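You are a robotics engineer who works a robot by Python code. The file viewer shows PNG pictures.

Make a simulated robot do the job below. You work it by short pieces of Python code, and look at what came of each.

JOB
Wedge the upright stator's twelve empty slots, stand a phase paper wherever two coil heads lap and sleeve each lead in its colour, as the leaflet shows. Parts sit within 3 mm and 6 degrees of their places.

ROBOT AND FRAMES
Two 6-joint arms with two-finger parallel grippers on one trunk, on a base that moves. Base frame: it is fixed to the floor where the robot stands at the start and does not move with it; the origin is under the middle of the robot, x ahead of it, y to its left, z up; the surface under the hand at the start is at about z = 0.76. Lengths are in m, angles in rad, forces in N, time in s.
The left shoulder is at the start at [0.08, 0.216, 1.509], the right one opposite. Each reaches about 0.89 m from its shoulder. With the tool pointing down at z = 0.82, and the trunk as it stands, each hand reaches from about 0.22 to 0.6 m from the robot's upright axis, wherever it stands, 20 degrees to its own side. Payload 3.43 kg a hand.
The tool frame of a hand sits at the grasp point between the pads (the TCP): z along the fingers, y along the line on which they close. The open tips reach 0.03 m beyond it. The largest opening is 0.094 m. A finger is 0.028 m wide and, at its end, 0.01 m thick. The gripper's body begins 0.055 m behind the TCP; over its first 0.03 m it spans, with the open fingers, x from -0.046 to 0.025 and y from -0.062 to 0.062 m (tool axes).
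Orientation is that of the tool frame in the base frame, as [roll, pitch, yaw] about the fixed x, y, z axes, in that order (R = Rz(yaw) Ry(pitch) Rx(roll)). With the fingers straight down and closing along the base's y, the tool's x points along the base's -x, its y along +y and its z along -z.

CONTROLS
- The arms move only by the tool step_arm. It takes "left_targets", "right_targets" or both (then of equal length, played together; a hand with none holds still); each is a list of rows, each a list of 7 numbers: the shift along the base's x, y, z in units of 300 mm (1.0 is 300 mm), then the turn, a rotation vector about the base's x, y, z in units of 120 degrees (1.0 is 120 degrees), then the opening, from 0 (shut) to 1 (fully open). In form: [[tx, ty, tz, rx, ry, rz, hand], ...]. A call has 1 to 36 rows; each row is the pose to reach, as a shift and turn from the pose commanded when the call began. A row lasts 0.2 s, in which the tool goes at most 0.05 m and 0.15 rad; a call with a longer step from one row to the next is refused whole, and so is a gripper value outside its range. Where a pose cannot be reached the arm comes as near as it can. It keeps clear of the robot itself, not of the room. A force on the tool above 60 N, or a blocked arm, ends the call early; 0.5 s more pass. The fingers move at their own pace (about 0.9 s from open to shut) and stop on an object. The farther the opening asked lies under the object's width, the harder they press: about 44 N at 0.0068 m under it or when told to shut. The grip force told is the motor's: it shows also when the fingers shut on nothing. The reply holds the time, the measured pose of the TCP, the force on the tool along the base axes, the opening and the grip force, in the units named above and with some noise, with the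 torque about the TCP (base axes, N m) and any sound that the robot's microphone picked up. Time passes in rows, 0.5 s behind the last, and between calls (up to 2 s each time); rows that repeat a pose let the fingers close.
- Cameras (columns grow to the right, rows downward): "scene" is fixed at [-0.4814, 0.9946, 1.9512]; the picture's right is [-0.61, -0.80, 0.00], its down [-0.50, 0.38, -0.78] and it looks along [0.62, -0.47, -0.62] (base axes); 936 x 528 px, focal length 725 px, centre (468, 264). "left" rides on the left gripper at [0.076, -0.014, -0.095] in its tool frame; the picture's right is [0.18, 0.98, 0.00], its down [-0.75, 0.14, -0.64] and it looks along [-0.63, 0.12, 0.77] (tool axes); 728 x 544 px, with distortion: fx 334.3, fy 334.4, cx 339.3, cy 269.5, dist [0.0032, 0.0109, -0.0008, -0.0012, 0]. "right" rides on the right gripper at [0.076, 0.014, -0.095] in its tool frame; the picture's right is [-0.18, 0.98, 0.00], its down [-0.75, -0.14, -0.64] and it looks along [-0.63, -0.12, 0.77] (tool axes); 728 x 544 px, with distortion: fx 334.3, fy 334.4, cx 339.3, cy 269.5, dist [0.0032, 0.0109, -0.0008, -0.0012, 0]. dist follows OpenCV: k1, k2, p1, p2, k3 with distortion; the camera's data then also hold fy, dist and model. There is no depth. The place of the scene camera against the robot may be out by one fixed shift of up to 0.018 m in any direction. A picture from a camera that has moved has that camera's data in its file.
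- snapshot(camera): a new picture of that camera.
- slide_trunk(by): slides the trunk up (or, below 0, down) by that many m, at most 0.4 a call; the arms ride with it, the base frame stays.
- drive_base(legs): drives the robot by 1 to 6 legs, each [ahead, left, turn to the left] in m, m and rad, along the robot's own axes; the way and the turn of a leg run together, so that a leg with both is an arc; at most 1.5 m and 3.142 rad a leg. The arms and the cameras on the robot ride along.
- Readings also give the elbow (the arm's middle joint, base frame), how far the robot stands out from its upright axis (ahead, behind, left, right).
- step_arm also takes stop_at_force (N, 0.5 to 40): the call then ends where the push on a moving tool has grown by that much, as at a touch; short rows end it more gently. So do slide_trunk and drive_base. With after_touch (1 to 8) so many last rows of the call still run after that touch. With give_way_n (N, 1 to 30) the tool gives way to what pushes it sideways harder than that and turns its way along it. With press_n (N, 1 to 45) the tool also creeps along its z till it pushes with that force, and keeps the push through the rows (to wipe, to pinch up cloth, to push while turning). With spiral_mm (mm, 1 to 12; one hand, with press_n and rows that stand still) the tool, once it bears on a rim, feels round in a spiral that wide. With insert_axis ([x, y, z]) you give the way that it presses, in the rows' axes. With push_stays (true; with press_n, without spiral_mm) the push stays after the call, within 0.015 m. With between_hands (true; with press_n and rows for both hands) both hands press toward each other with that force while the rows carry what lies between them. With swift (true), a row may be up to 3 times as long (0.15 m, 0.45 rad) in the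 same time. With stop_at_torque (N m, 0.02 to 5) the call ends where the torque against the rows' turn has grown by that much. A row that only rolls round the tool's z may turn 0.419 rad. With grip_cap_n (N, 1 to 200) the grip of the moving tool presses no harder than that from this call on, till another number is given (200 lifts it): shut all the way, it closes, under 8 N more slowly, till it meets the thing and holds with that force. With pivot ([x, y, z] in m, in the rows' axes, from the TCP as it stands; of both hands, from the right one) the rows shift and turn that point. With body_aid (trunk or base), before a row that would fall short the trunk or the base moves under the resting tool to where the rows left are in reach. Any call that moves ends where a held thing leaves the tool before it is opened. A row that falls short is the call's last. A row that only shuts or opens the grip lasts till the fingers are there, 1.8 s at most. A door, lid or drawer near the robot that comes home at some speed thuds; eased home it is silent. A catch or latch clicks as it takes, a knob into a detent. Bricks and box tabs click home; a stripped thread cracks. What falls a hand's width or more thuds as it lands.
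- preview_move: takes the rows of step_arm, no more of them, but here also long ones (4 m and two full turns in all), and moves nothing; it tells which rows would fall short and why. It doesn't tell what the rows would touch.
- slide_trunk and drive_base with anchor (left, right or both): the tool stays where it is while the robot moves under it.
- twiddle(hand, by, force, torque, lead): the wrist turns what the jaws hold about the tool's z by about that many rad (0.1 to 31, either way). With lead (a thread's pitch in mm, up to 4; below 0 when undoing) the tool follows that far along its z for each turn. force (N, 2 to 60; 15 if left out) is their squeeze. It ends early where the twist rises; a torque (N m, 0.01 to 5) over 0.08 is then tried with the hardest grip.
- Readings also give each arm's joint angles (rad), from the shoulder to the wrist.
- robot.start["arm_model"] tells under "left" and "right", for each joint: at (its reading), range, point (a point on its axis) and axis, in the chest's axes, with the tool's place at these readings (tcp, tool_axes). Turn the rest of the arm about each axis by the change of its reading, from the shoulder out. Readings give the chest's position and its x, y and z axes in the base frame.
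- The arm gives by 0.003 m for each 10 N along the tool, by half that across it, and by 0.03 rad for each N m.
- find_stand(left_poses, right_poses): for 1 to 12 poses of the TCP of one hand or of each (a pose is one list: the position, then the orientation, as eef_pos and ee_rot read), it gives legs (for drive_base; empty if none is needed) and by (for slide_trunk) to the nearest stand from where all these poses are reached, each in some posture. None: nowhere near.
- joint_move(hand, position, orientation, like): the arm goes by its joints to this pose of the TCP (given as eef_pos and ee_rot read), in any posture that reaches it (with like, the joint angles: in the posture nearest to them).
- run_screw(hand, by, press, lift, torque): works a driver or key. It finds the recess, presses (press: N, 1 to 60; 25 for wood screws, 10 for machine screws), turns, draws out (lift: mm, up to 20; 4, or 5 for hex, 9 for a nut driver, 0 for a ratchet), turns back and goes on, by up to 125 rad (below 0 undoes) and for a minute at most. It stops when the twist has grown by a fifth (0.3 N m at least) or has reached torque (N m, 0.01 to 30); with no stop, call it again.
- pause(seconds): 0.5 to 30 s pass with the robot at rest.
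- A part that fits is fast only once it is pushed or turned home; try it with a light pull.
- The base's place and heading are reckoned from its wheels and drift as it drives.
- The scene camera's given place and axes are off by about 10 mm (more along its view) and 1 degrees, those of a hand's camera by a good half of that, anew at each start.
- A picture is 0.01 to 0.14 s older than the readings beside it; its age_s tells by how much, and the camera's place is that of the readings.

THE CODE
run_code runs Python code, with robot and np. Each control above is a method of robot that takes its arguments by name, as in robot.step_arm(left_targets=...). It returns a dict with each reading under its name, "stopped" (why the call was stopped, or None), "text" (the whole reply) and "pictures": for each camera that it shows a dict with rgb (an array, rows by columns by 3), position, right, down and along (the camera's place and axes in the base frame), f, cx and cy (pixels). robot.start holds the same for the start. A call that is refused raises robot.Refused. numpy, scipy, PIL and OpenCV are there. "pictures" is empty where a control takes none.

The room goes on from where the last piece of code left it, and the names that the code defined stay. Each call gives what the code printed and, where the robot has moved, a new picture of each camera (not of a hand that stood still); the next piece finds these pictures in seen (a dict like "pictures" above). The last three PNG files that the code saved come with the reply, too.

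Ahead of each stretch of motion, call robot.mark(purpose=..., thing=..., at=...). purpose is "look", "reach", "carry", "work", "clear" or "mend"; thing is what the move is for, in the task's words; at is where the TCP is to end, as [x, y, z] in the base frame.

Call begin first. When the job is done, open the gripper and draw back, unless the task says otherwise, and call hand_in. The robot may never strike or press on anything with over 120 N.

Request:
begin()

```text
The code runs in /workdir/runs/start0.
clock: 0.0
left_eef_pos: [0.4576, 0.3777, 1.0002]
left_ee_rot: [3.141, 0.0, 3.141]
left_force: [-0.7, -0.4, 0.4]
left_moment: [-0.03, 0.0, -0.01]
left_finger_gap: 0.0939
left_grasp_force: 0.1
left_joint angles: [0.403, 0.159, 0.0, 1.679, 0.0, -1.838, -0.403]
left_elbow: [0.1661, 0.2533, 1.1577]
right_eef_pos: [0.5908, -0.0272, 1.1332]
right_ee_rot: [-3.14, 0.0, 3.141]
right_force: [1.0, 0.7, 0.0]
right_moment: [-0.01, -0.01, 0.01]
right_finger_gap: 0.094
right_grasp_force: 0.0
right_joint angles: [-0.354, 0.627, 0.0, 1.382, 0.0, -2.009, 0.354]
right_elbow: [0.306, -0.132, 1.2363]
trunk travel left (down, up): [-0.84, 0.0]
robot x, y, heading: [-0.0004, 0.0008, -0.0]
stands out: [0.643, 0.332, 0.439, 0.305]
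chest position: [0.0012, 0.0005, 1.5075]
chest axes: [[1.0, 0.0, -0.0002], [0.0, 1.0, -0.0001], [0.0002, 0.0001, 1.0]]
at 0 s; pictures: scene, right, left
```

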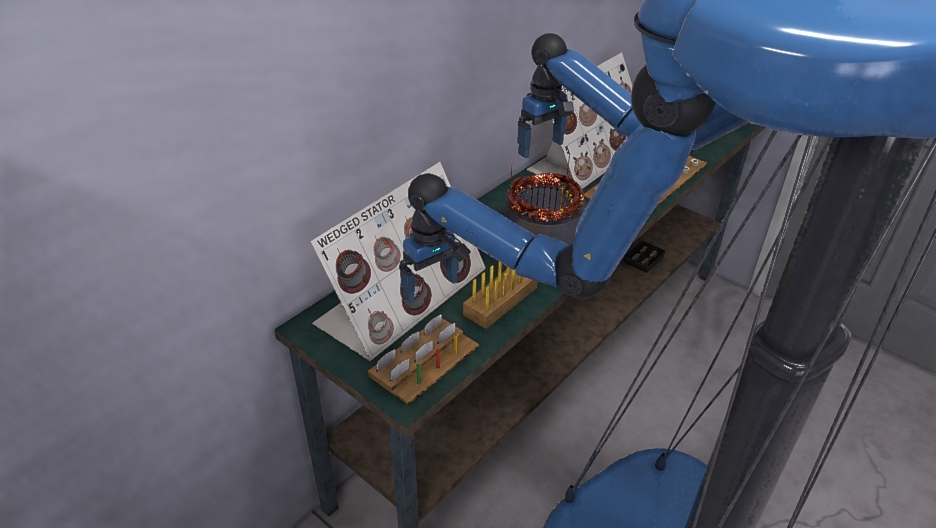

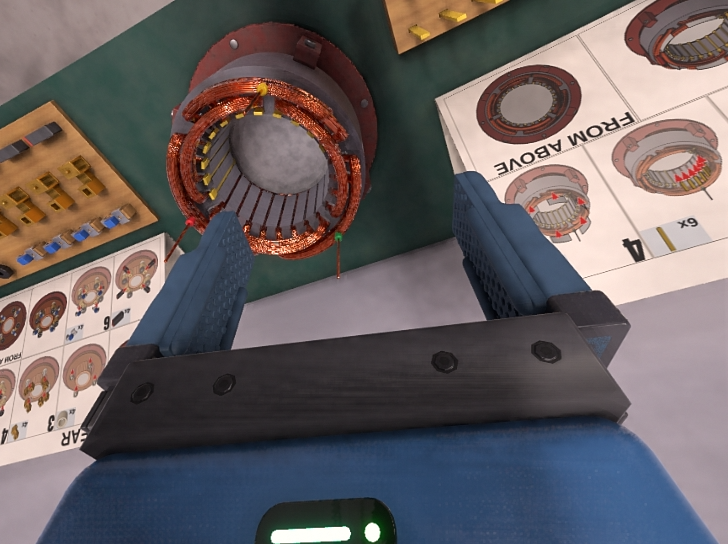

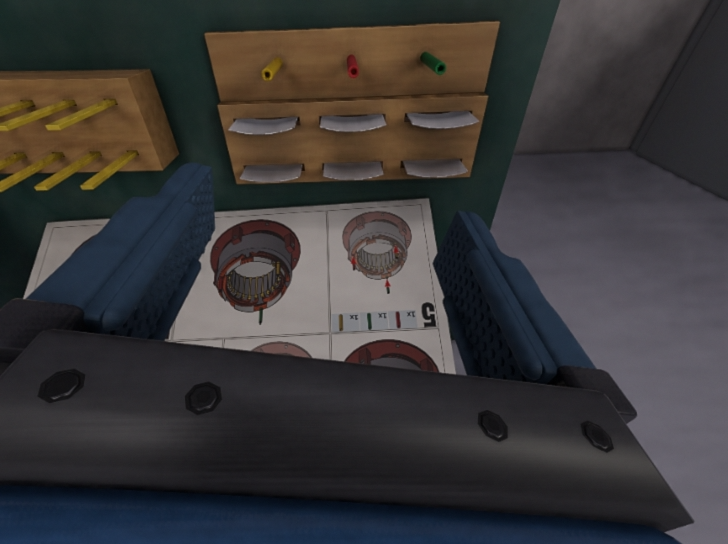

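```python
from PIL import Image
import cv2, pickle, os
print(robot.start.keys())
S=robot.start['pictures']
for k,v in S.items():
    print(k,{a:(b if a!='rgb' else b.shape) for a,b in v.items()})
print(robot.start['arm_model'])
print(robot.start['text'])
def crop(im,x0,y0,x1,y1,s,name,rot=0):
    c=im[y0:y1,x0:x1]
    c=cv2.resize(c,None,fx=s,fy=s,interpolation=cv2.INTER_CUBIC)
    if rot: c=np.rot90(c,rot).copy()
    Image.fromarray(c).save(name)
crop(S['scene']['rgb'],290,140,620,420,4,'a.png')
crop(S['right']['rgb'],140,0,400,290,4,'b.png')
crop(S['right']['rgb'],420,0,728,310,4,'c.png',2)
print(os.getcwd())
```

```text
dict_keys(['stopped', 'text', 'clock', 'left_eef_pos', 'left_ee_rot', 'left_force', 'left_moment', 'left_finger_gap', 'left_grasp_force', 'left_joint angles', 'left_elbow', 'right_eef_pos', 'right_ee_rot', 'right_force', 'right_moment', 'right_finger_gap', 'right_grasp_force', 'right_joint angles', 'right_elbow', 'trunk travel left (down, up)', 'robot x, y, heading', 'stands out', 'chest position', 'chest axes', 'pictures', 'arm_model'])
scene {'position': array([-0.4814,  0.9946,  1.9512]), 'right': array([-0.606 , -0.7955,  0.    ]), 'down': array([-0.4955,  0.3775, -0.7823]), 'along': array([ 0.6223, -0.4741, -0.6229]), 'f': 725.3, 'cx': 468.0, 'cy': 264.0, 'age_s': 0.037, 'rgb': (528, 936, 3)}
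right {'position': array([ 0.5174, -0.0117,  1.2266]), 'right': array([1.850e-01, 9.828e-01, 7.000e-04]), 'down': array([ 0.7537, -0.1423,  0.6416]), 'along': array([ 0.6306, -0.1181, -0.767 ]), 'f': 334.3, 'cx': 339.3, 'cy': 269.5, 'fy': 334.4, 'dist': array([ 0.0032,  0.0109, -0.0008, -0.0012,  0.    ]), 'model': 'radial', 'age_s': 0.034, 'rgb': (544, 728, 3)}
left {'position': array([0.3811, 0.3622, 1.0961]), 'right': array([-1.839e-01,  9.829e-01, -1.000e-04]), 'down': array([0.7531, 0.141 , 0.6427]), 'along': array([ 0.6317,  0.1181, -0.7662]), 'f': 334.3, 'cx': 339.3, 'cy': 269.5, 'fy': 334.4, 'dist': array([ 0.0032,  0.0109, -0.0008, -0.0012,  0.    ]), 'model': 'radial', 'age_s': 0.024, 'rgb': (544, 728, 3)}
{'left': {'at': [0.40317, 0.15935, 0.0, 1.67936, 0.0, -1.83853, -0.40317], 'range': [[-1.8675, 1.8675], [-1.15192, 2.16421], [0.0, 0.0], [0.03491, 2.56563], [-2.86234, 2.86234], [-2.00713, 2.00713], [-3.00197, 3.00197]], 'point': [[0.0796, 0.2155, 0.1021], [0.0796, 0.2155, 0.0002], [0.0955, 0.2223, -0.1071], [0.1662, 0.2524, -0.3517], [0.2654, 0.2947, -0.3605], [0.4569, 0.3764, -0.3033], [0.4569, 0.3764, -0.3733]], 'axis': [[-0.0002, -0.0001, 1.0], [0.3923, -0.9198, 0.0], [0.0, 0.0, 0.0], [0.3923, -0.9198, 0.0], [-0.887, -0.3783, -0.2649], [0.3923, -0.9198, 0.0], [-0.0003, -0.0002, 1.0]], 'slides': [False, False, False, False, False, False, False], 'tcp': [0.457, 0.3764, -0.5083], 'tool_axes': [[-1.0, 0.0, -0.0003], [0.0, 1.0, 0.0002], [0.0003, 0.0002, -1.0]]}, 'right': {'at': [-0.35378, 0.62588, 0.0, 1.38248, 0.0, -2.00835, 0.35378], 'range': [[-1.8675, 1.8675], [-1.15192, 2.16421], [0.0, 0.0], [0.03491, 2.56563], [-2.86234, 2.86234], [-2.00713, 2.00713], [-3.00197, 3.00197]], 'point': [[0.0796, -0.2158, 0.1021], [0.0796, -0.2157, 0.0002], [0.1394, -0.1937,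 -0.0879], [0.307, -0.1318, -0.2718], [0.4081, -0.0945, -0.2622], [0.5915, -0.0267, -0.1707], [0.5915, -0.0267, -0.2407]], 'axis': [[0.0002, 0.0001, -1.0], [0.3464, -0.9381, 0.0], [0.0, 0.0, 0.0], [0.3464, -0.9381, 0.0], [0.8496, 0.3137, 0.424], [0.3464, -0.9381, 0.0001], [0.0002, 0.0, -1.0]], 'slides': [False, False, False, False, False, False, False], 'tcp': [0.5916, -0.0267, -0.3757], 'tool_axes': [[-1.0, 0.0001, -0.0002], [0.0001, 1.0, 0.0], [0.0002, 0.0, -1.0]]}}
clock: 0.0
left_eef_pos: [0.4576, 0.3777, 1.0002]
left_ee_rot: [3.141, 0.0, 3.141]
left_force: [-0.7, -0.4, 0.4]
left_moment: [-0.03, 0.0, -0.01]
left_finger_gap: 0.0939
left_grasp_force: 0.1
left_joint angles: [0.403, 0.159, 0.0, 1.679, 0.0, -1.838, -0.403]
left_elbow: [0.1661, 0.2533, 1.1577]
right_eef_pos: [0.5908, -0.0272, 1.1332]
right_ee_rot: [-3.14, 0.0, 3.141]
right_force: [1.0, 0.7, 0.0]
right_moment: [-0.01, -0.01, 0.01]
right_finger_gap: 0.094
right_grasp_force: 0.0
right_joint angles: [-0.354, 0.627, 0.0, 1.382, 0.0, -2.009, 0.354]
right_elbow: [0.306, -0.132, 1.2363]
trunk travel left (down, up): [-0.84, 0.0]
robot x, y, heading: [-0.0004, 0.0008, -0.0]
stands out: [0.643, 0.332, 0.439, 0.305]
chest position: [0.0012, 0.0005, 1.5075]
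chest axes: [[1.0, 0.0, -0.0002], [0.0, 1.0, -0.0001], [0.0002, 0.0001, 1.0]]
/workdir/runs/start0
at 0 s; pictures: a.png, b.png, c.png
```

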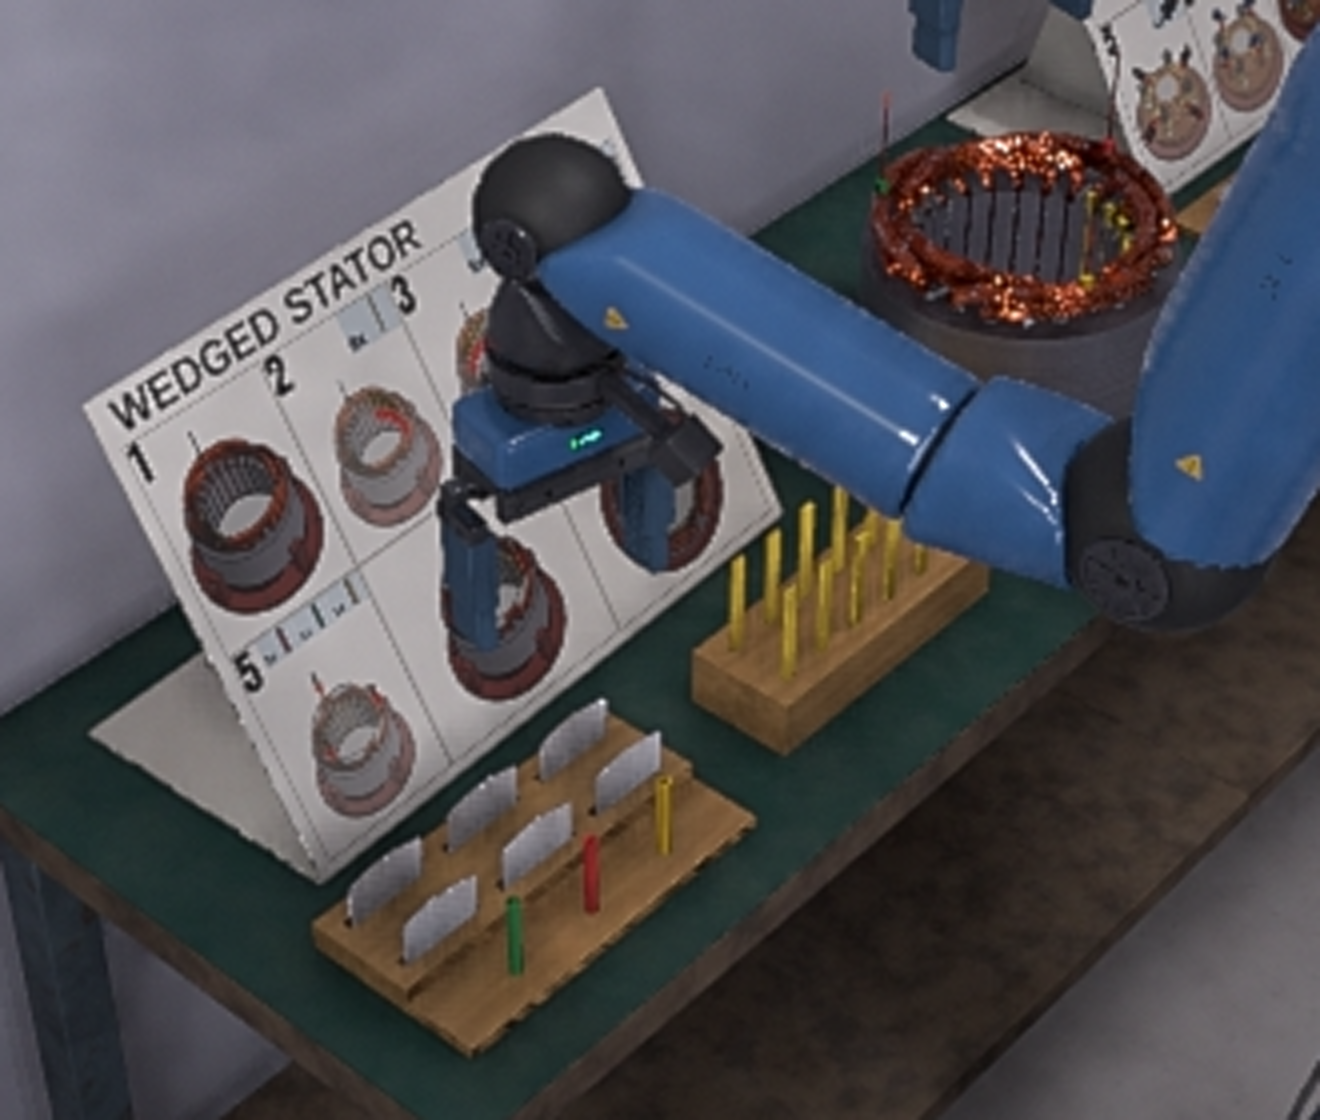

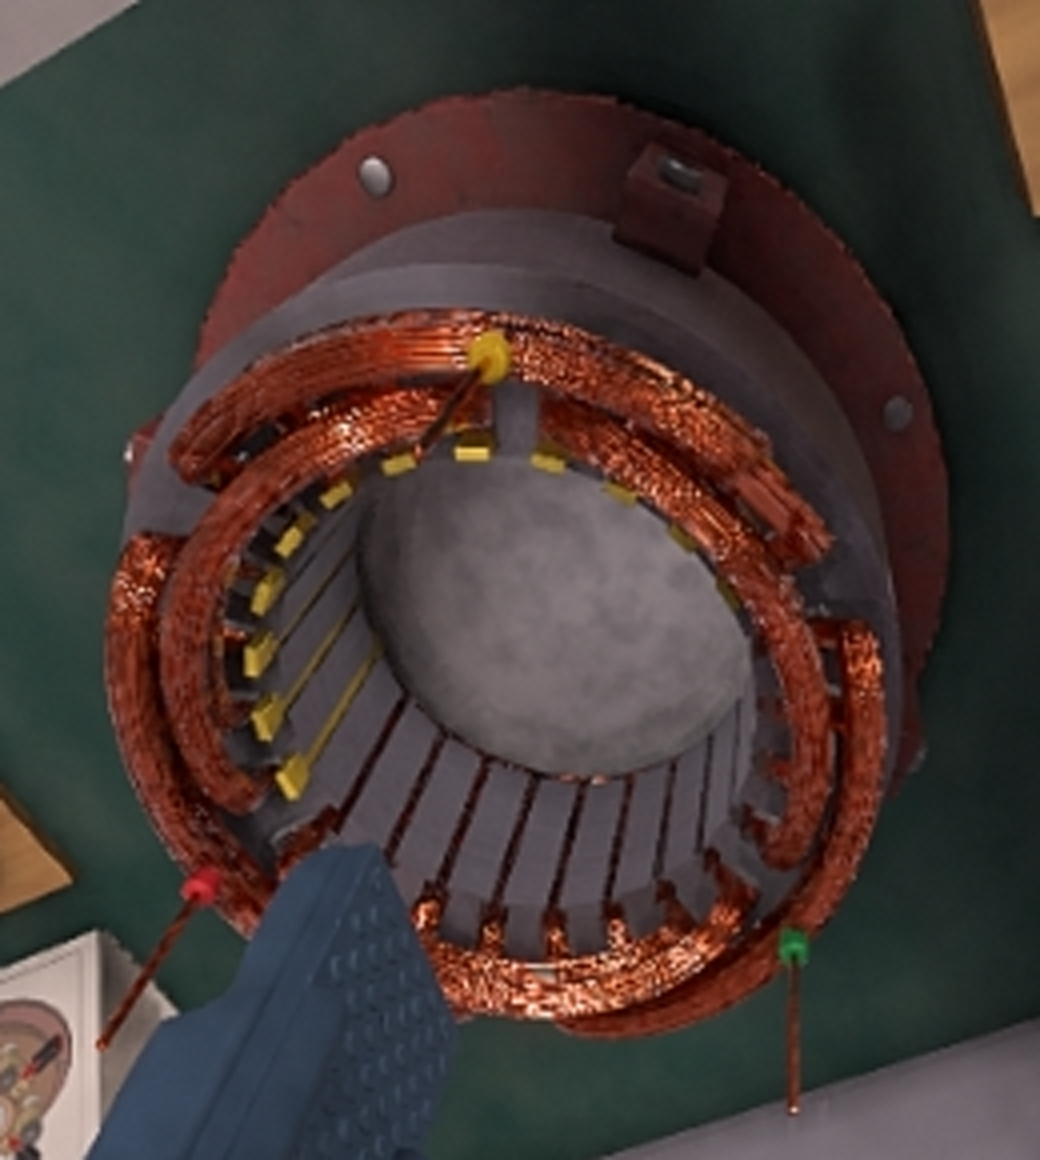

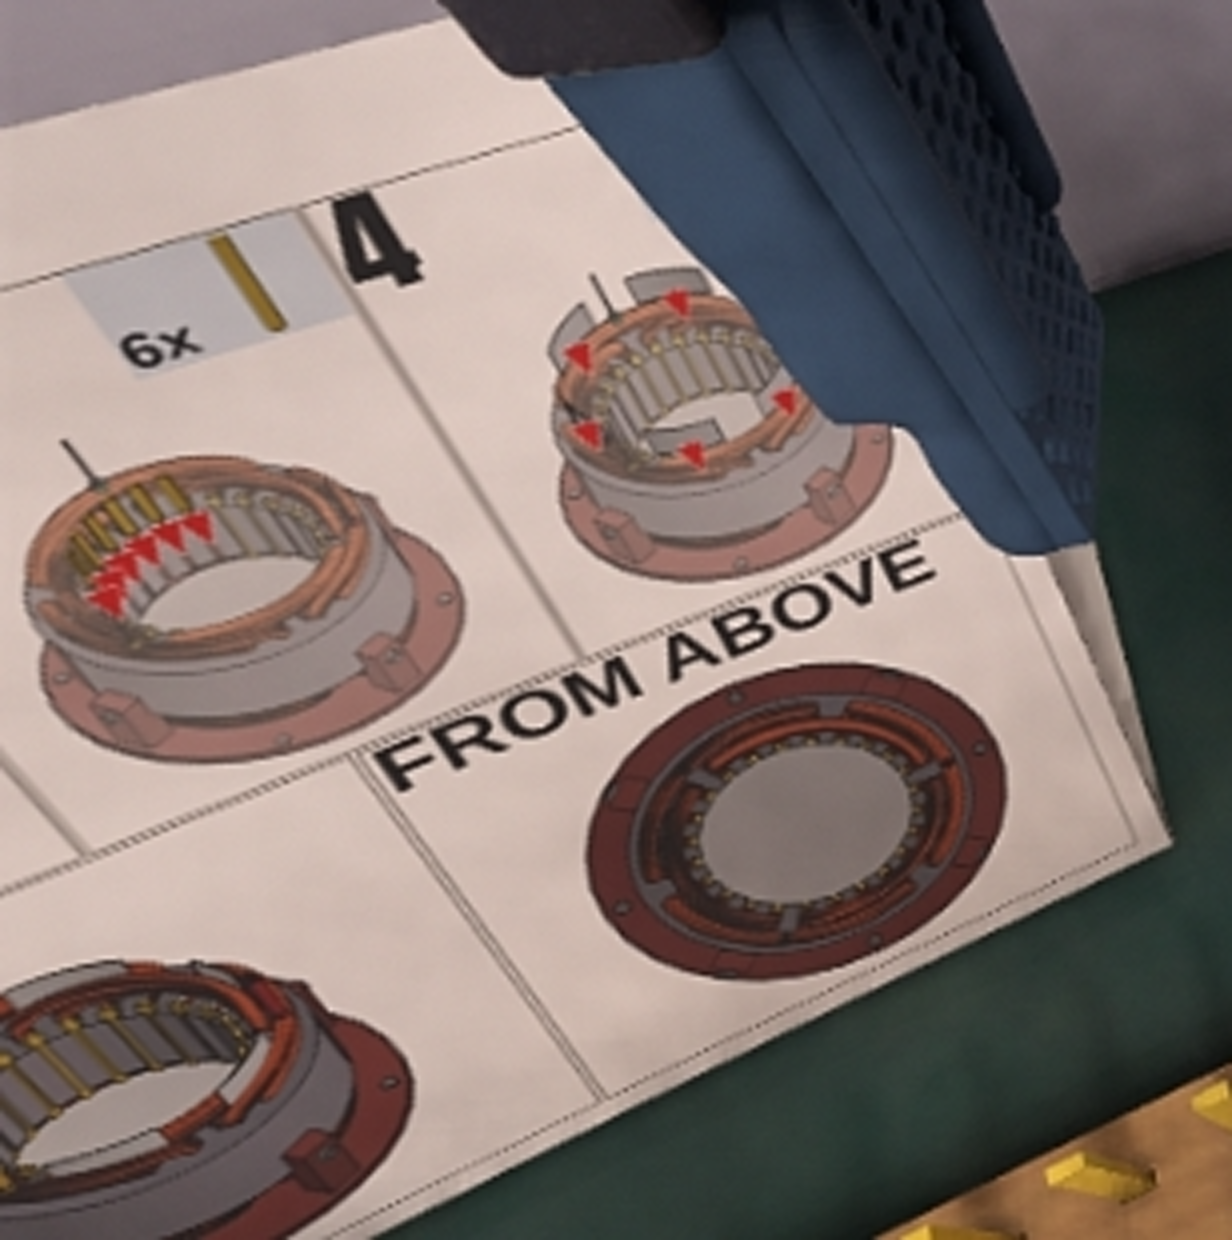

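```python
def avg(cam,n=6):
    ps=[robot.snapshot(camera=cam) for _ in range(n)]
    p=dict(ps[-1]['pictures'][cam])
    p['rgb']=np.mean([q['pictures'][cam]['rgb'].astype(float) for q in ps],0).round().astype(np.uint8)
    p['state']={k:v for k,v in ps[-1].items() if k not in('pictures','text')}
    return p
P0={c:avg(c) for c in ['scene','left','right']}
print(P0['left']['state'])
def gam(im,g=0.7): return (255*(im/255.)**g).astype(np.uint8)
crop(gam(P0['left']['rgb']),190,0,520,200,4,'a.png')
crop(gam(P0['left']['rgb']),190,195,460,380,5,'b.png',2)
crop(gam(P0['left']['rgb']),0,50,220,220,5,'c.png')
```

```text
{'stopped': None, 'taken': ''}
at 0 s; pictures: a.png, b.png, c.png
```

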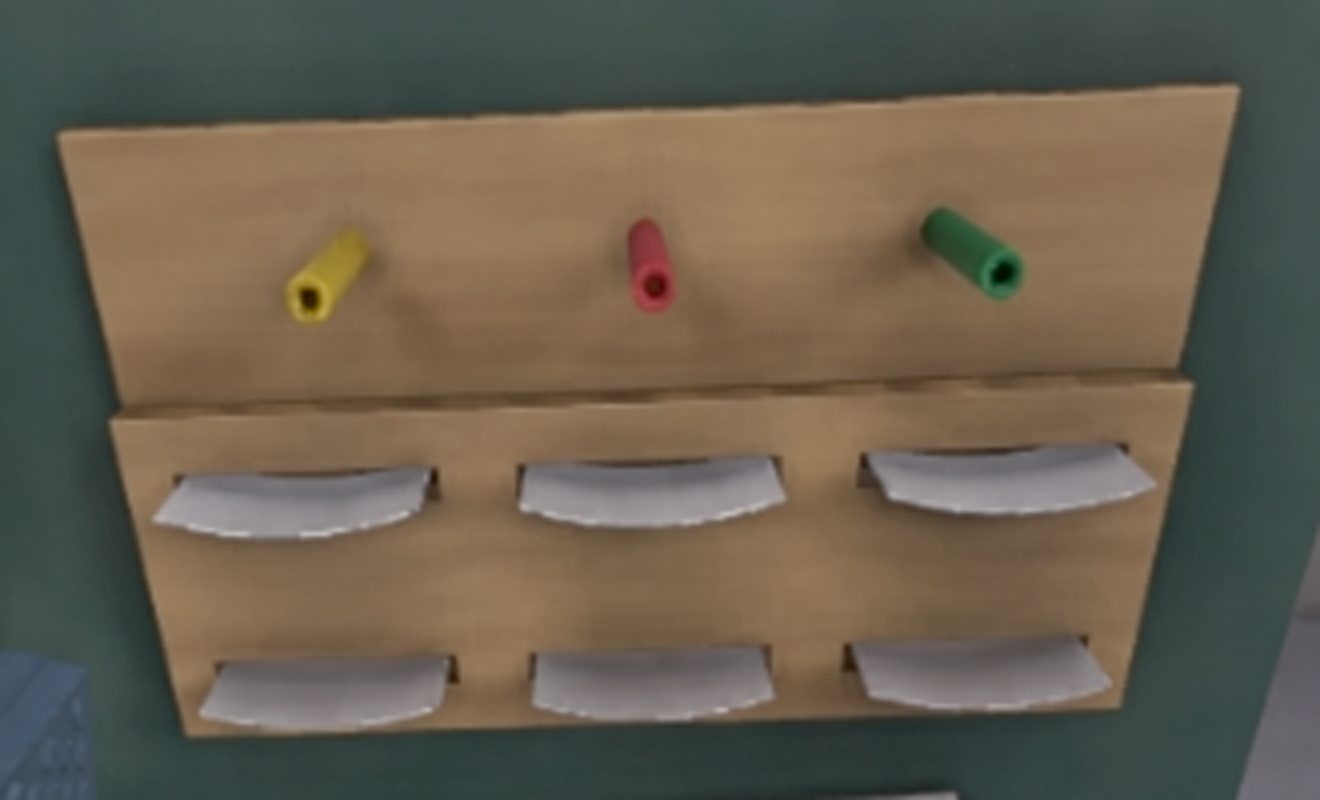

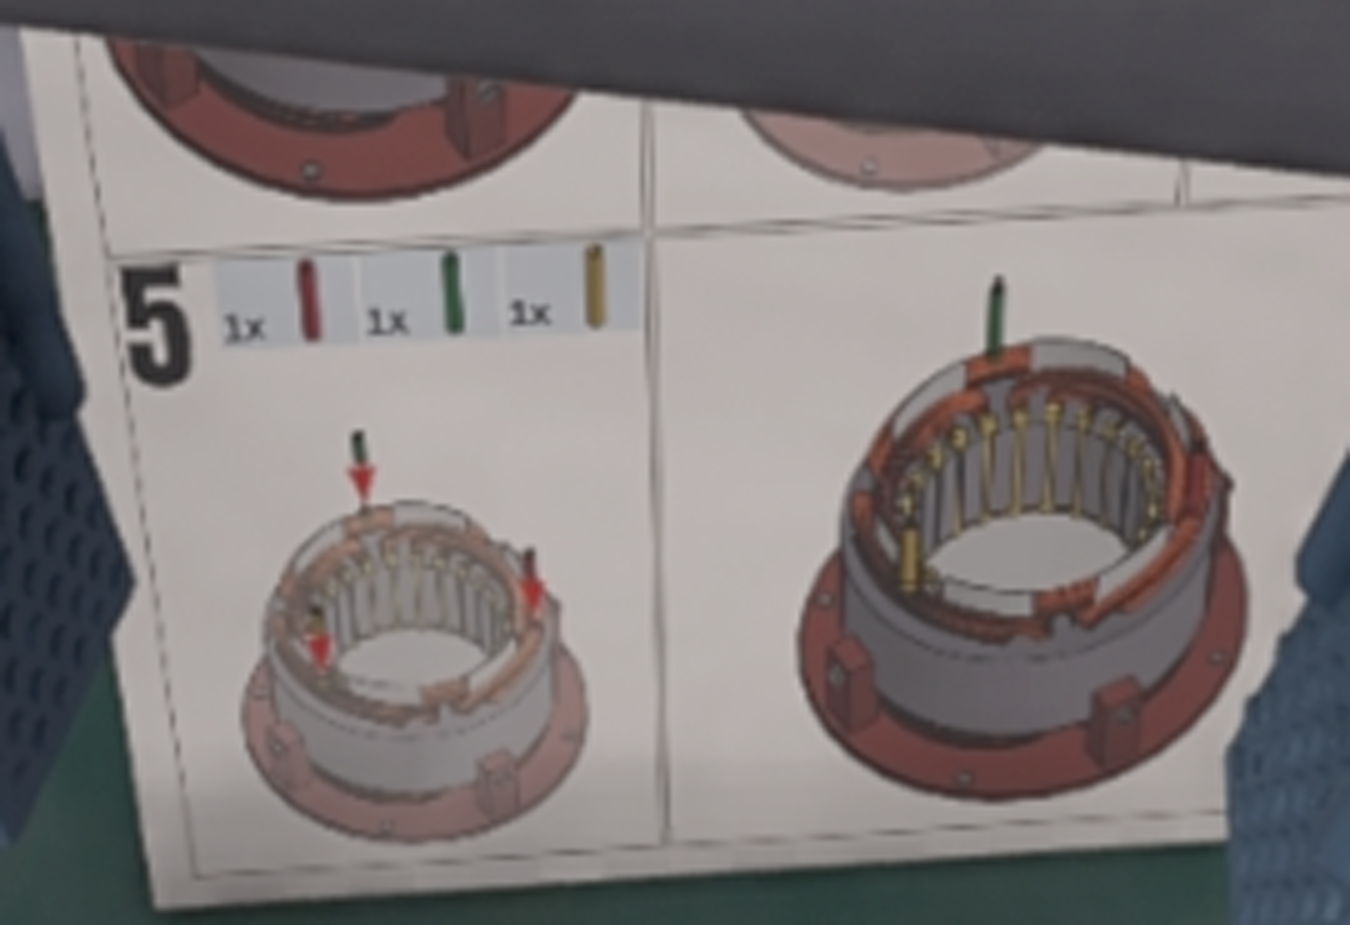

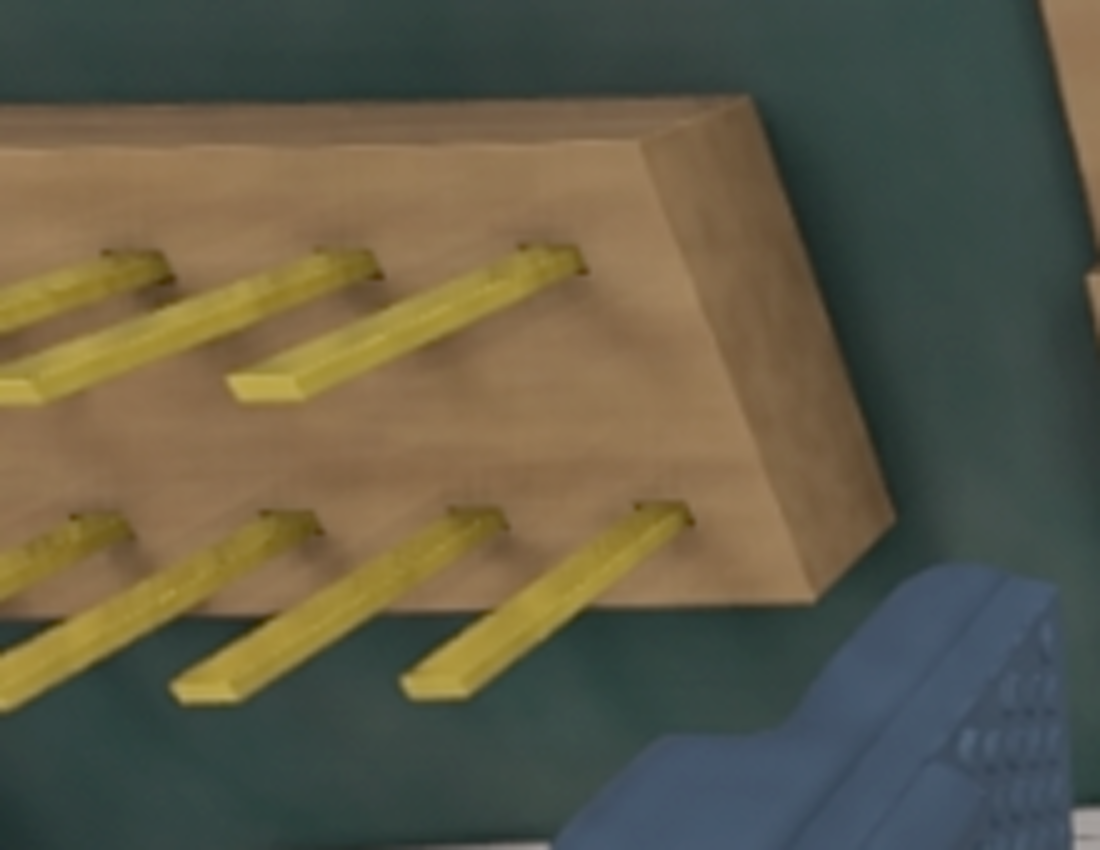

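```python
from scipy.spatial.transform import Rotation as Rot
from scipy.optimize import least_squares
np.set_printoptions(precision=4,suppress=True,linewidth=160)
def Kd(p):
    K=np.array([[p['f'],0,p['cx']],[0,p.get('fy',p['f']),p['cy']],[0,0,1.]])
    d=np.array(p.get('dist',np.zeros(5)),float)
    return K,d
def Rc(p):
    M=np.array([p['right'],p['down'],p['along']]).T
    u,s,vt=np.linalg.svd(M); return u@vt
def ray(p,uv):
    K,d=Kd(p)
    n=cv2.undistortPoints(np.array([[uv]],float),K,d)[0,0]
    v=Rc(p)@np.array([n[0],n[1],1.]); return np.array(p['position']),v/np.linalg.norm(v)
def onz(p,uv,z):
    o,v=ray(p,uv); return o+v*(z-o[2])/v[2]
def proj(p,X):
    X=np.atleast_2d(np.array(X,float)); K,d=Kd(p)
    Xc=(X-p['position'])@Rc(p)
    return cv2.projectPoints(Xc,np.zeros(3),np.zeros(3),K,d)[0][:,0]
def tri(obs):
    A=np.zeros((3,3));b=np.zeros(3)
    for p,uv in obs:
        o,v=ray(p,uv);M=np.eye(3)-np.outer(v,v);A+=M;b+=M@o
    X=np.linalg.solve(A,b)
    return X,[proj(p,X)[0]-uv for p,uv in obs]
def cp(x0,y0,s,u,v): return (x0+(u+.5)/s-.5,y0+(v+.5)/s-.5)
sc=lambda u,v:cp(290,140,4,u,v)
L=P0['left'];R=P0['right'];SC=P0['scene']
la=lambda u,v:cp(190,0,4,u,v); lc=lambda u,v:cp(0,50,5,u,v); rb=lambda u,v:cp(140,0,4,u,v)
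for n,o in dict(
 ysl=[(SC,sc(665,780)),(L,la(310,298))],rsl=[(SC,sc(591,840)),(L,la(653,287))],gsl=[(SC,sc(514,902)),(L,la(1001,273))],
 ysl0=[(SC,sc(666,850)),(L,la(350,248))],gsl0=[(SC,sc(516,970)),(L,la(942,228))],
 trayc=[(SC,sc(470,1048)),(L,la(1239,87))],trayc2=[(SC,sc(755,818)),(L,la(59,132))],trayc3=[(SC,sc(314,925)),(L,la(1120,708))],
 w0=[(SC,sc(789,590)),(L,lc(266,387))],w1=[(SC,sc(738,558)),(L,lc(438,688))],
 blk=[(SC,sc(788,708)),(L,lc(640,142))],blk2=[(SC,sc(693,652)),(L,lc(815,600))],blk0=[(SC,sc(786,755)),(L,lc(750,96))],
 glead=[(SC,sc(886,94)),(R,rb(794,1110))],gcol=[(SC,sc(882,186)),(R,rb(794,945))],rcol=[(SC,sc(1110,146)),(R,rb(200,888))],
 wed=[(SC,sc(1088,196)),(R,rb(291,782))]).items():
    print(n,*tri(o))
crop(gam(R['rgb']),150,60,380,290,6,'a.png')
crop(gam(SC['rgb']),495,150,605,240,10,'b.png')
```

```text
ysl [0.432  0.3279 0.856 ] [array([ 1.4049, -0.0328]), array([3.8283, 4.0091])]
rsl [0.423  0.3817 0.8493] [array([2.1102, 0.3791]), array([4.0128, 6.638 ])]
gsl [0.4123 0.4377 0.8453] [array([2.4998, 0.8282]), array([3.3189, 8.3884])]
ysl0 [0.4338 0.3265 0.8003] [array([ 1.4185, -0.0334]), array([3.2222, 3.5138])]
gsl0 [0.4128 0.4385 0.7938] [array([2.5144, 0.6988]), array([3.1344, 7.1663])]
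trayc [0.3836 0.486  0.791 ] [array([3.1088, 0.9658]), array([3.1159, 9.5986])]
trayc2 [0.4247 0.2731 0.8007] [array([ 0.7161, -0.2074]), array([2.3361, 1.6636])]
trayc3 [0.4975 0.5114 0.7999] [array([2.4637, 1.87  ]), array([1.3844, 6.9604])]
w0 [0.4656 0.2223 0.9114] [array([-0.5762,  0.6929]), array([-4.9254,  0.0534])]
w1 [0.4873 0.2419 0.9298] [array([-0.8058,  0.7666]), array([-5.7681,  0.0328])]
blk [0.4546 0.2292 0.8367] [array([-0.1923,  0.1071]), array([-0.8788, -0.3239])]
blk2 [0.5103 0.2516 0.8524] [array([ 0.7545, -0.1463]), array([2.394 , 1.2966])]
blk0 [0.4554 0.2286 0.7995] [array([ 0.0305, -0.0139]), array([0.115 , 0.0534])]
glead [ 0.7014 -0.0453  1.0184] [array([1.1244, 1.1355]), array([2.1703, 4.2361])]
gcol [ 0.7039 -0.0463  0.9508] [array([0.7994, 0.5619]), array([1.4476, 2.0589])]
rcol [ 0.6535 -0.1866  0.9543] [array([-2.3148,  0.125 ]), array([-6.6112, -2.4584])]
wed [ 0.6433 -0.1637  0.9303] [array([-1.3411, -0.0014]), array([-3.5493, -1.6526])]
at 0 s; pictures: a.png, b.png
```

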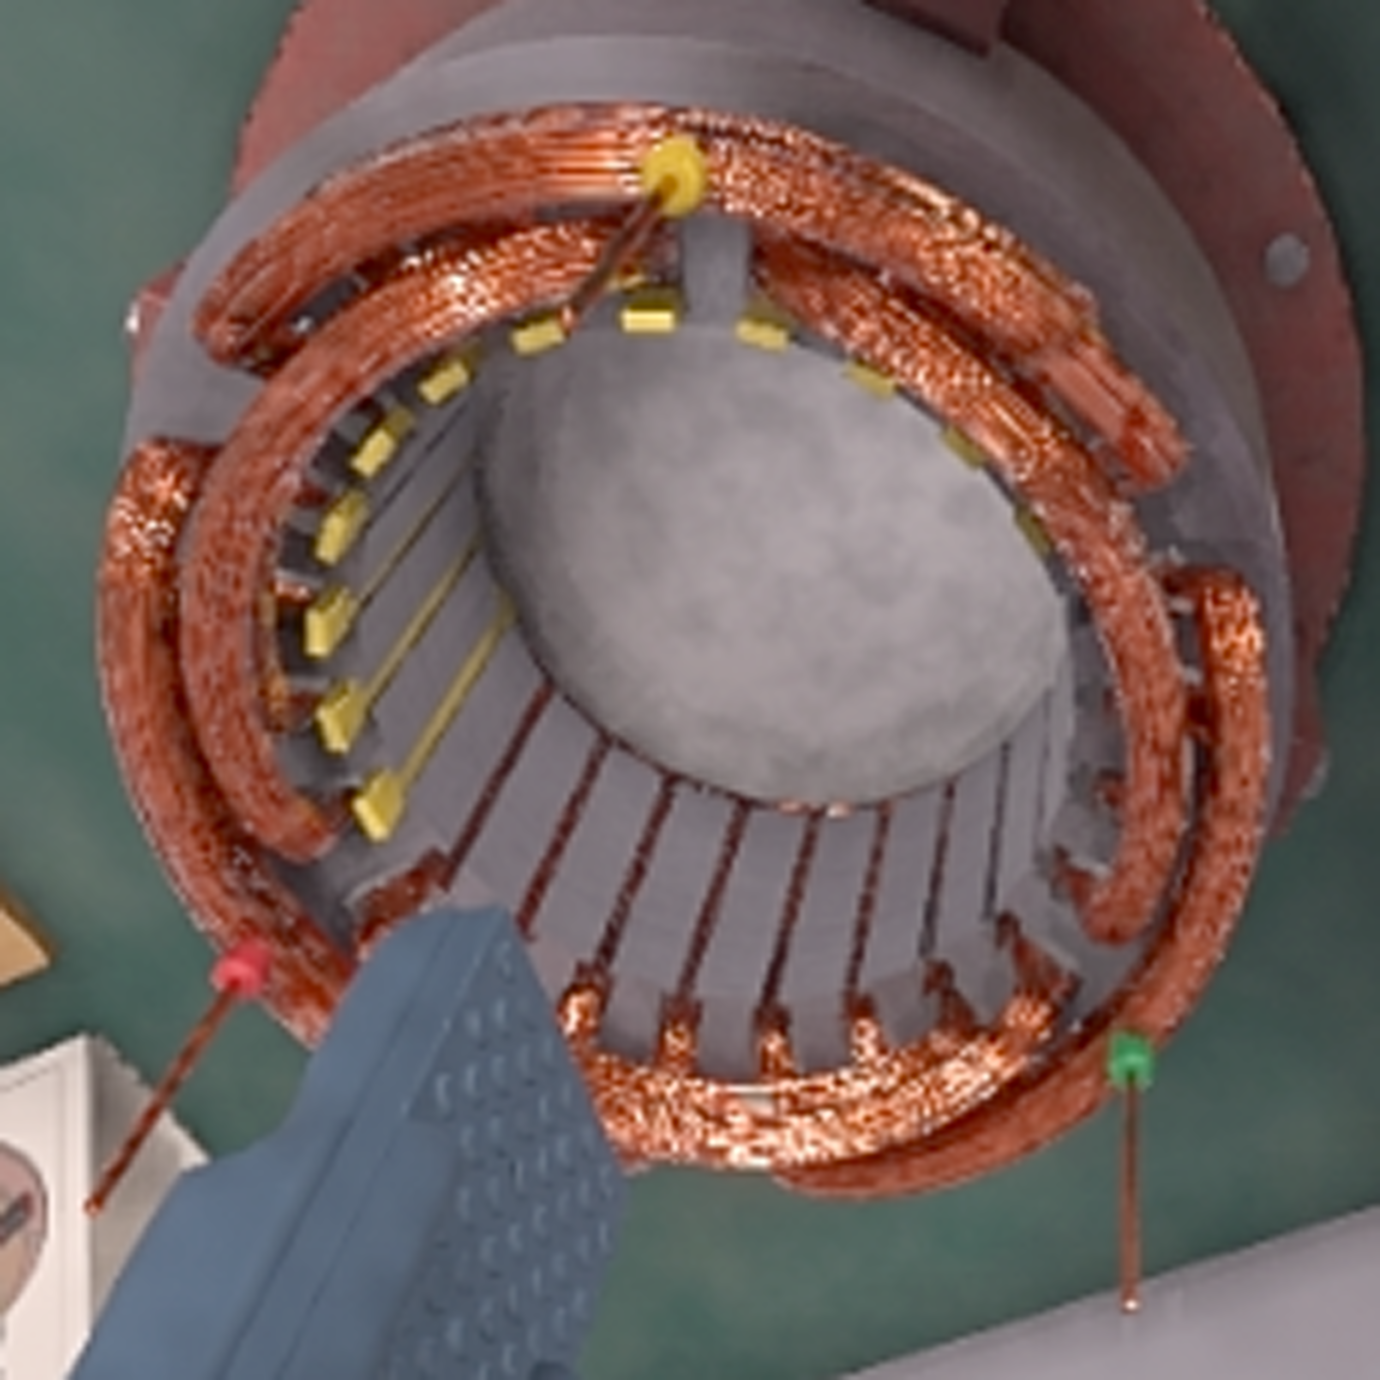

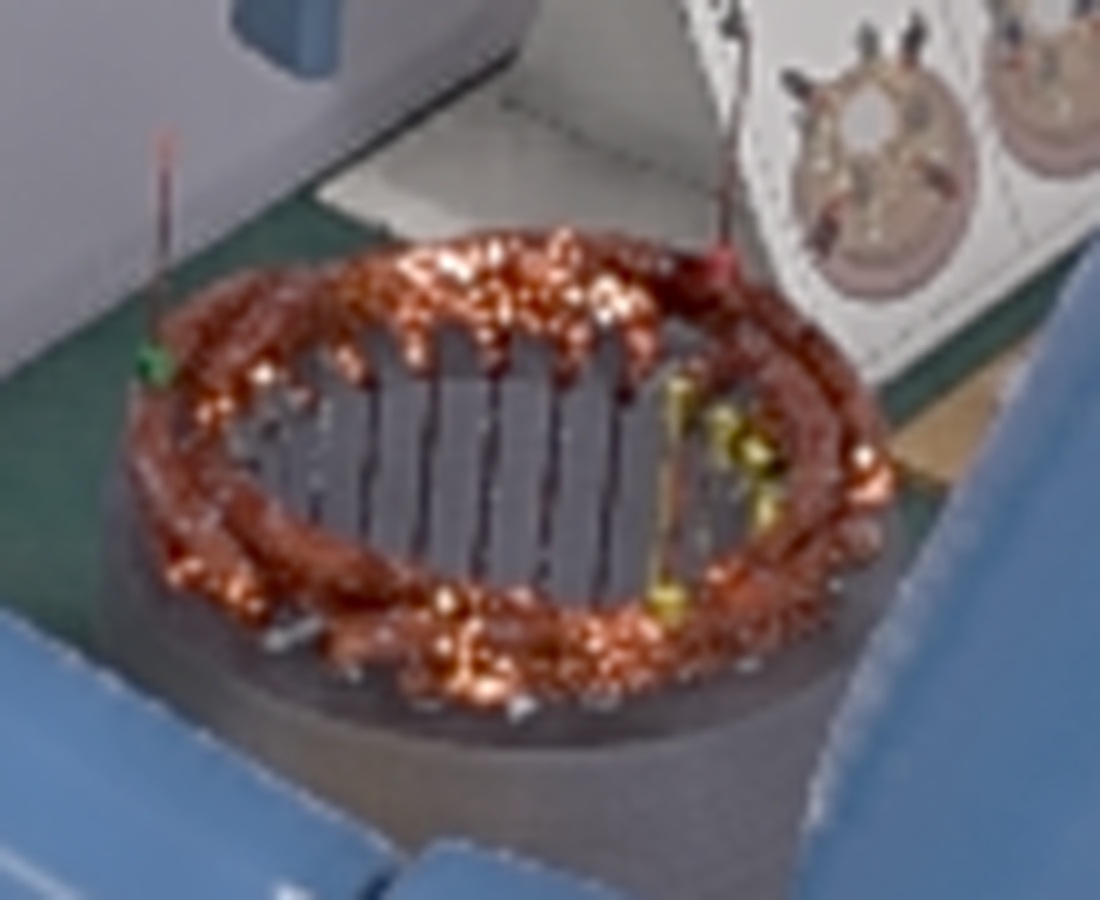

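```python
ra=lambda u,v:cp(150,60,6,u,v)
wt=[ra(*x) for x in [(374,820),(334,733),(318,638),(330,543),(372,457),(443,384),(538,338),(649,322),(762,336),(871,382)]]
fl=[rb(*x) for x in [(200,340),(240,245),(320,160),(420,105),(540,88),(660,110),(780,170),(880,275),(935,390),(948,520),(935,640)]]
def fitc(pts):
    pts=np.array(pts)[:,:2]
    A=np.c_[2*pts,np.ones(len(pts))];s=np.linalg.lstsq(A,(pts**2).sum(1),rcond=None)[0]
    c=s[:2];r=np.sqrt(s[2]+c@c);return c,r,np.linalg.norm(pts-c,axis=1)-r
for z in (0.76,0.77): print('flange',z,fitc([onz(R,u,z) for u in fl]))
for z in (0.86,0.88,0.9,0.92):
    pts=np.array([onz(R,u,z) for u in wt]);c,r,e=fitc(pts);print('wtop',z,c,r,np.degrees(np.arctan2(*(pts[:,:2]-c).T[::-1])))
bt=[ra(*x) for x in [(445,888),(600,962),(686,993),(770,1001),(853,993),(928,960),(990,917)]]
bb=[ra(*x) for x in [(550,685),(608,738),(673,777),(743,800),(817,808),(885,802),(951,781),(1005,742)]]
for z in (0.86,0.88,0.9):
    pts=np.array([onz(R,u,z) for u in bt]);c,r,e=fitc(pts);print('btop',z,c,r,np.degrees(np.arctan2(*(pts[:,:2]-c).T[::-1])))
for z in (0.78,0.8,0.82):
    pts=np.array([onz(R,u,z) for u in bb]);c,r,e=fitc(pts);print('bbot',z,c,r,np.degrees(np.arctan2(*(pts[:,:2]-c).T[::-1])))
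for n,u,z in [('tray',la(1239,87),.768),('tray',la(59,132),.768),('blk0',lc(750,96),.76),('blk0b',lc(895,520),.76),('edge',(5,95),.76),('edge',(170,0),.76)]:
    print(n,onz(L if n!='edge' else R,u,z))
for u in [(408,428),(520,341),(276,330),(560,300),(765,125)]: print('table',onz(SC,u,.76))
print([m for m in dir(robot) if not m.startswith('_')])
```

```text
flange 0.76 (array([ 0.6562, -0.1131]), np.float64(0.12682575595415435), array([ 0.0009,  0.0005, -0.0007, -0.0007, -0.0008, -0.0006,  0.0009,  0.0013,  0.001 , -0.0018, -0.    ]))
flange 0.77 (array([ 0.6532, -0.1109]), np.float64(0.1241076728861251), array([ 0.0008,  0.0005, -0.0007, -0.0007, -0.0008, -0.0005,  0.0009,  0.0013,  0.001 , -0.0017, -0.    ]))
wtop 0.86 [ 0.6701 -0.1249] 0.0733246750480427 [ -84.3499  -99.1766 -114.2199 -129.284  -144.2912 -159.7984 -175.085   169.5189  154.5151  139.2295]
wtop 0.88 [ 0.6618 -0.1188] 0.06932441999904565 [ -84.3499  -99.1766 -114.2199 -129.284  -144.2912 -159.7984 -175.085   169.5189  154.5151  139.2295]
wtop 0.9 [ 0.6534 -0.1126] 0.06532416495005731 [ -84.3499  -99.1766 -114.2199 -129.284  -144.2912 -159.7984 -175.085   169.5189  154.5151  139.2295]
wtop 0.92 [ 0.6451 -0.1064] 0.06132390990105589 [ -84.3499  -99.1766 -114.2199 -129.284  -144.2912 -159.7984 -175.085   169.5189  154.5151  139.2295]
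btop 0.86 [ 0.6553 -0.1211] 0.07803595201785896 [-60.3943 -35.3557 -21.4565  -8.3657   4.7991  18.2865  30.9256]
btop 0.88 [ 0.6477 -0.1151] 0.0737786714931529 [-60.3943 -35.3557 -21.4565  -8.3657   4.7991  18.2865  30.9256]
btop 0.9 [ 0.6402 -0.1092] 0.06952139096844248 [-60.3943 -35.3557 -21.4565  -8.3657   4.7991  18.2865  30.9256]
bbot 0.78 [ 0.6593 -0.1177] 0.07121886375171148 [-66.9759 -52.9699 -39.1376 -25.2753 -10.7987   2.7672  16.678   30.2334]
bbot 0.8 [ 0.6529 -0.1129] 0.06802948337769761 [-66.9759 -52.9699 -39.1376 -25.2753 -10.7987   2.7672  16.678   30.2334]
bbot 0.82 [ 0.6466 -0.1082] 0.06484010300369221 [-66.9759 -52.9699 -39.1376 -25.2753 -10.7987   2.7672  16.678   30.2334]
tray [0.3787 0.4899 0.768 ]
tray [0.4287 0.2616 0.768 ]
blk0 [0.4653 0.2107 0.76  ]
blk0b [0.5376 0.2259 0.76  ]
edge [ 0.5457 -0.4401  0.76  ]
edge [ 0.4954 -0.1926  0.76  ]
table [0.3532 0.5137 0.76  ]
table [0.4066 0.1661 0.76  ]
table [0.7845 0.6013 0.76  ]
table [ 0.4562 -0.0067  0.76  ]
table [ 0.7    -1.2019  0.76  ]
['Refused', 'start']
at 0 s; pictures: none, as the robot has not moved
```

```python
AM=robot.start['arm_model']
def fk(h,q):
    m=AM[h];T=np.eye(4)
    for i in range(7):
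        a=np.array(m['axis'][i]);
        if np.linalg.norm(a)<.5: continue
        Rr=Rot.from_rotvec(a/np.linalg.norm(a)*(q[i]-m['at'][i])).as_matrix();p=np.array(m['point'][i])
        Ti=np.eye(4);Ti[:3,:3]=Rr;Ti[:3,3]=p-Rr@p;T=T@Ti
    return T[:3,:3]@np.array(m['tcp'])+T[:3,3],T[:3,:3]@np.array(m['tool_axes']).T
# workspace, tool down
tab={}
for q2 in np.arange(-1.1,2.1,.01):
    for q4 in np.arange(0.15,2.55,.01):
        if q2+q4>1.98: continue
        a=q2+np.arctan2(np.hypot(.0866,.0369),.3519)-.15935
        b=q2+q4-1.8387+np.arctan2(.0484,np.hypot(.2907,.124))
        r=.3643*np.sin(a)+.3197*np.cos(b);z=-.3643*np.cos(a)+.3197*np.sin(b)-.205
        tab.setdefault(round(r/.02),[]).append(z)
for k in sorted(tab):
    if k>=12: print(round(k*.02,2),round(1.5075+min(tab[k]),3),round(1.5075+max(tab[k]),3))
for i in range(5):
    p=robot.snapshot(camera='left')['pictures']['left'];print(p['position'],p['along'],p['right'])
print(robot.snapshot(camera='left')['text'])
```

```text
0.24 0.658 1.035
0.26 0.666 1.032
0.28 0.674 1.029
0.3 0.683 1.028
0.32 0.693 1.028
0.34 0.703 1.03
0.36 0.715 1.033
0.38 0.728 1.036
0.4 0.741 1.042
0.42 0.755 1.049
0.44 0.771 1.057
0.46 0.788 1.066
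0.48 0.806 1.076
0.5 0.825 1.088
0.52 0.847 1.102
0.54 0.87 1.118
0.56 0.896 1.139
0.58 0.925 1.16
0.6 0.957 1.19
0.62 0.994 1.221
0.64 1.037 1.517
0.66 1.091 1.514
0.68 1.165 1.44
[0.3811 0.3622 1.0961] [ 0.6317  0.1181 -0.7662] [-0.1839  0.9829 -0.0001]
[0.3811 0.3622 1.0961] [ 0.6317  0.1181 -0.7662] [-0.1839  0.9829 -0.0001]
[0.3811 0.3622 1.0961] [ 0.6317  0.1181 -0.7662] [-0.1839  0.9829 -0.0001]
[0.3811 0.3622 1.0961] [ 0.6317  0.1181 -0.7662] [-0.1839  0.9829 -0.0001]
[0.3811 0.3622 1.0961] [ 0.6317  0.1181 -0.7662] [-0.1839  0.9829 -0.0001]
taken
at 0 s; pictures: none, as the robot has not moved
```

```python
robot.mark(purpose='reach',thing='wedges',at=[0.528,0.199,1.0])
r=robot.drive_base(legs=[[0.07,-0.18,0]])
print(r['text'])
P1={c:avg(c) for c in ['scene','left','right']}
for c in ['left','right']: print(P1[c]['position'],r['pictures'][c]['position'] if c in r['pictures'] else None)
Image.fromarray(cv2.resize(gam(P1['right']['rgb']),None,fx=2,fy=2,interpolation=cv2.INTER_CUBIC)).save('a.png')
Image.fromarray(cv2.resize(gam(P1['left']['rgb']),None,fx=2,fy=2,interpolation=cv2.INTER_CUBIC)).save('b.png')
```

```text
clock: 2.1
left_eef_pos: [0.5279, 0.1956, 0.9994]
left_ee_rot: [3.139, -0.002, 3.141]
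left_force: [-0.1, 0.0, 0.6]
left_moment: [0.02, 0.01, 0.0]
left_finger_gap: 0.0939
left_grasp_force: 0.0
left_joint angles: [0.403, 0.159, 0.0, 1.679, 0.0, -1.84, -0.403]
left_elbow: [0.2336, 0.0738, 1.1571]
right_eef_pos: [0.6626, -0.208, 1.1314]
right_ee_rot: [3.142, -0.002, 3.141]
right_force: [1.3, -0.6, -0.1]
right_moment: [0.02, 0.0, -0.05]
right_finger_gap: 0.094
right_grasp_force: 0.1
right_joint angles: [-0.354, 0.627, 0.0, 1.381, 0.0, -2.007, 0.354]
right_elbow: [0.3776, -0.3124, 1.237]
trunk travel left (down, up): [-0.84, 0.0]
robot x, y, heading: [0.0735, -0.1792, -0.005]
stands out: [0.644, 0.398, 0.437, 0.338]
chest position: [0.0715, -0.181, 1.5079]
chest axes: [[1.0, 0.0004, -0.0009], [-0.0004, 1.0, 0.0018], [0.0009, -0.0018, 1.0]]
[0.4507 0.1821 1.0958] None
[ 0.588  -0.1937  1.2266] None
at 2 s; pictures: scene, right, left, a.png, b.png
```

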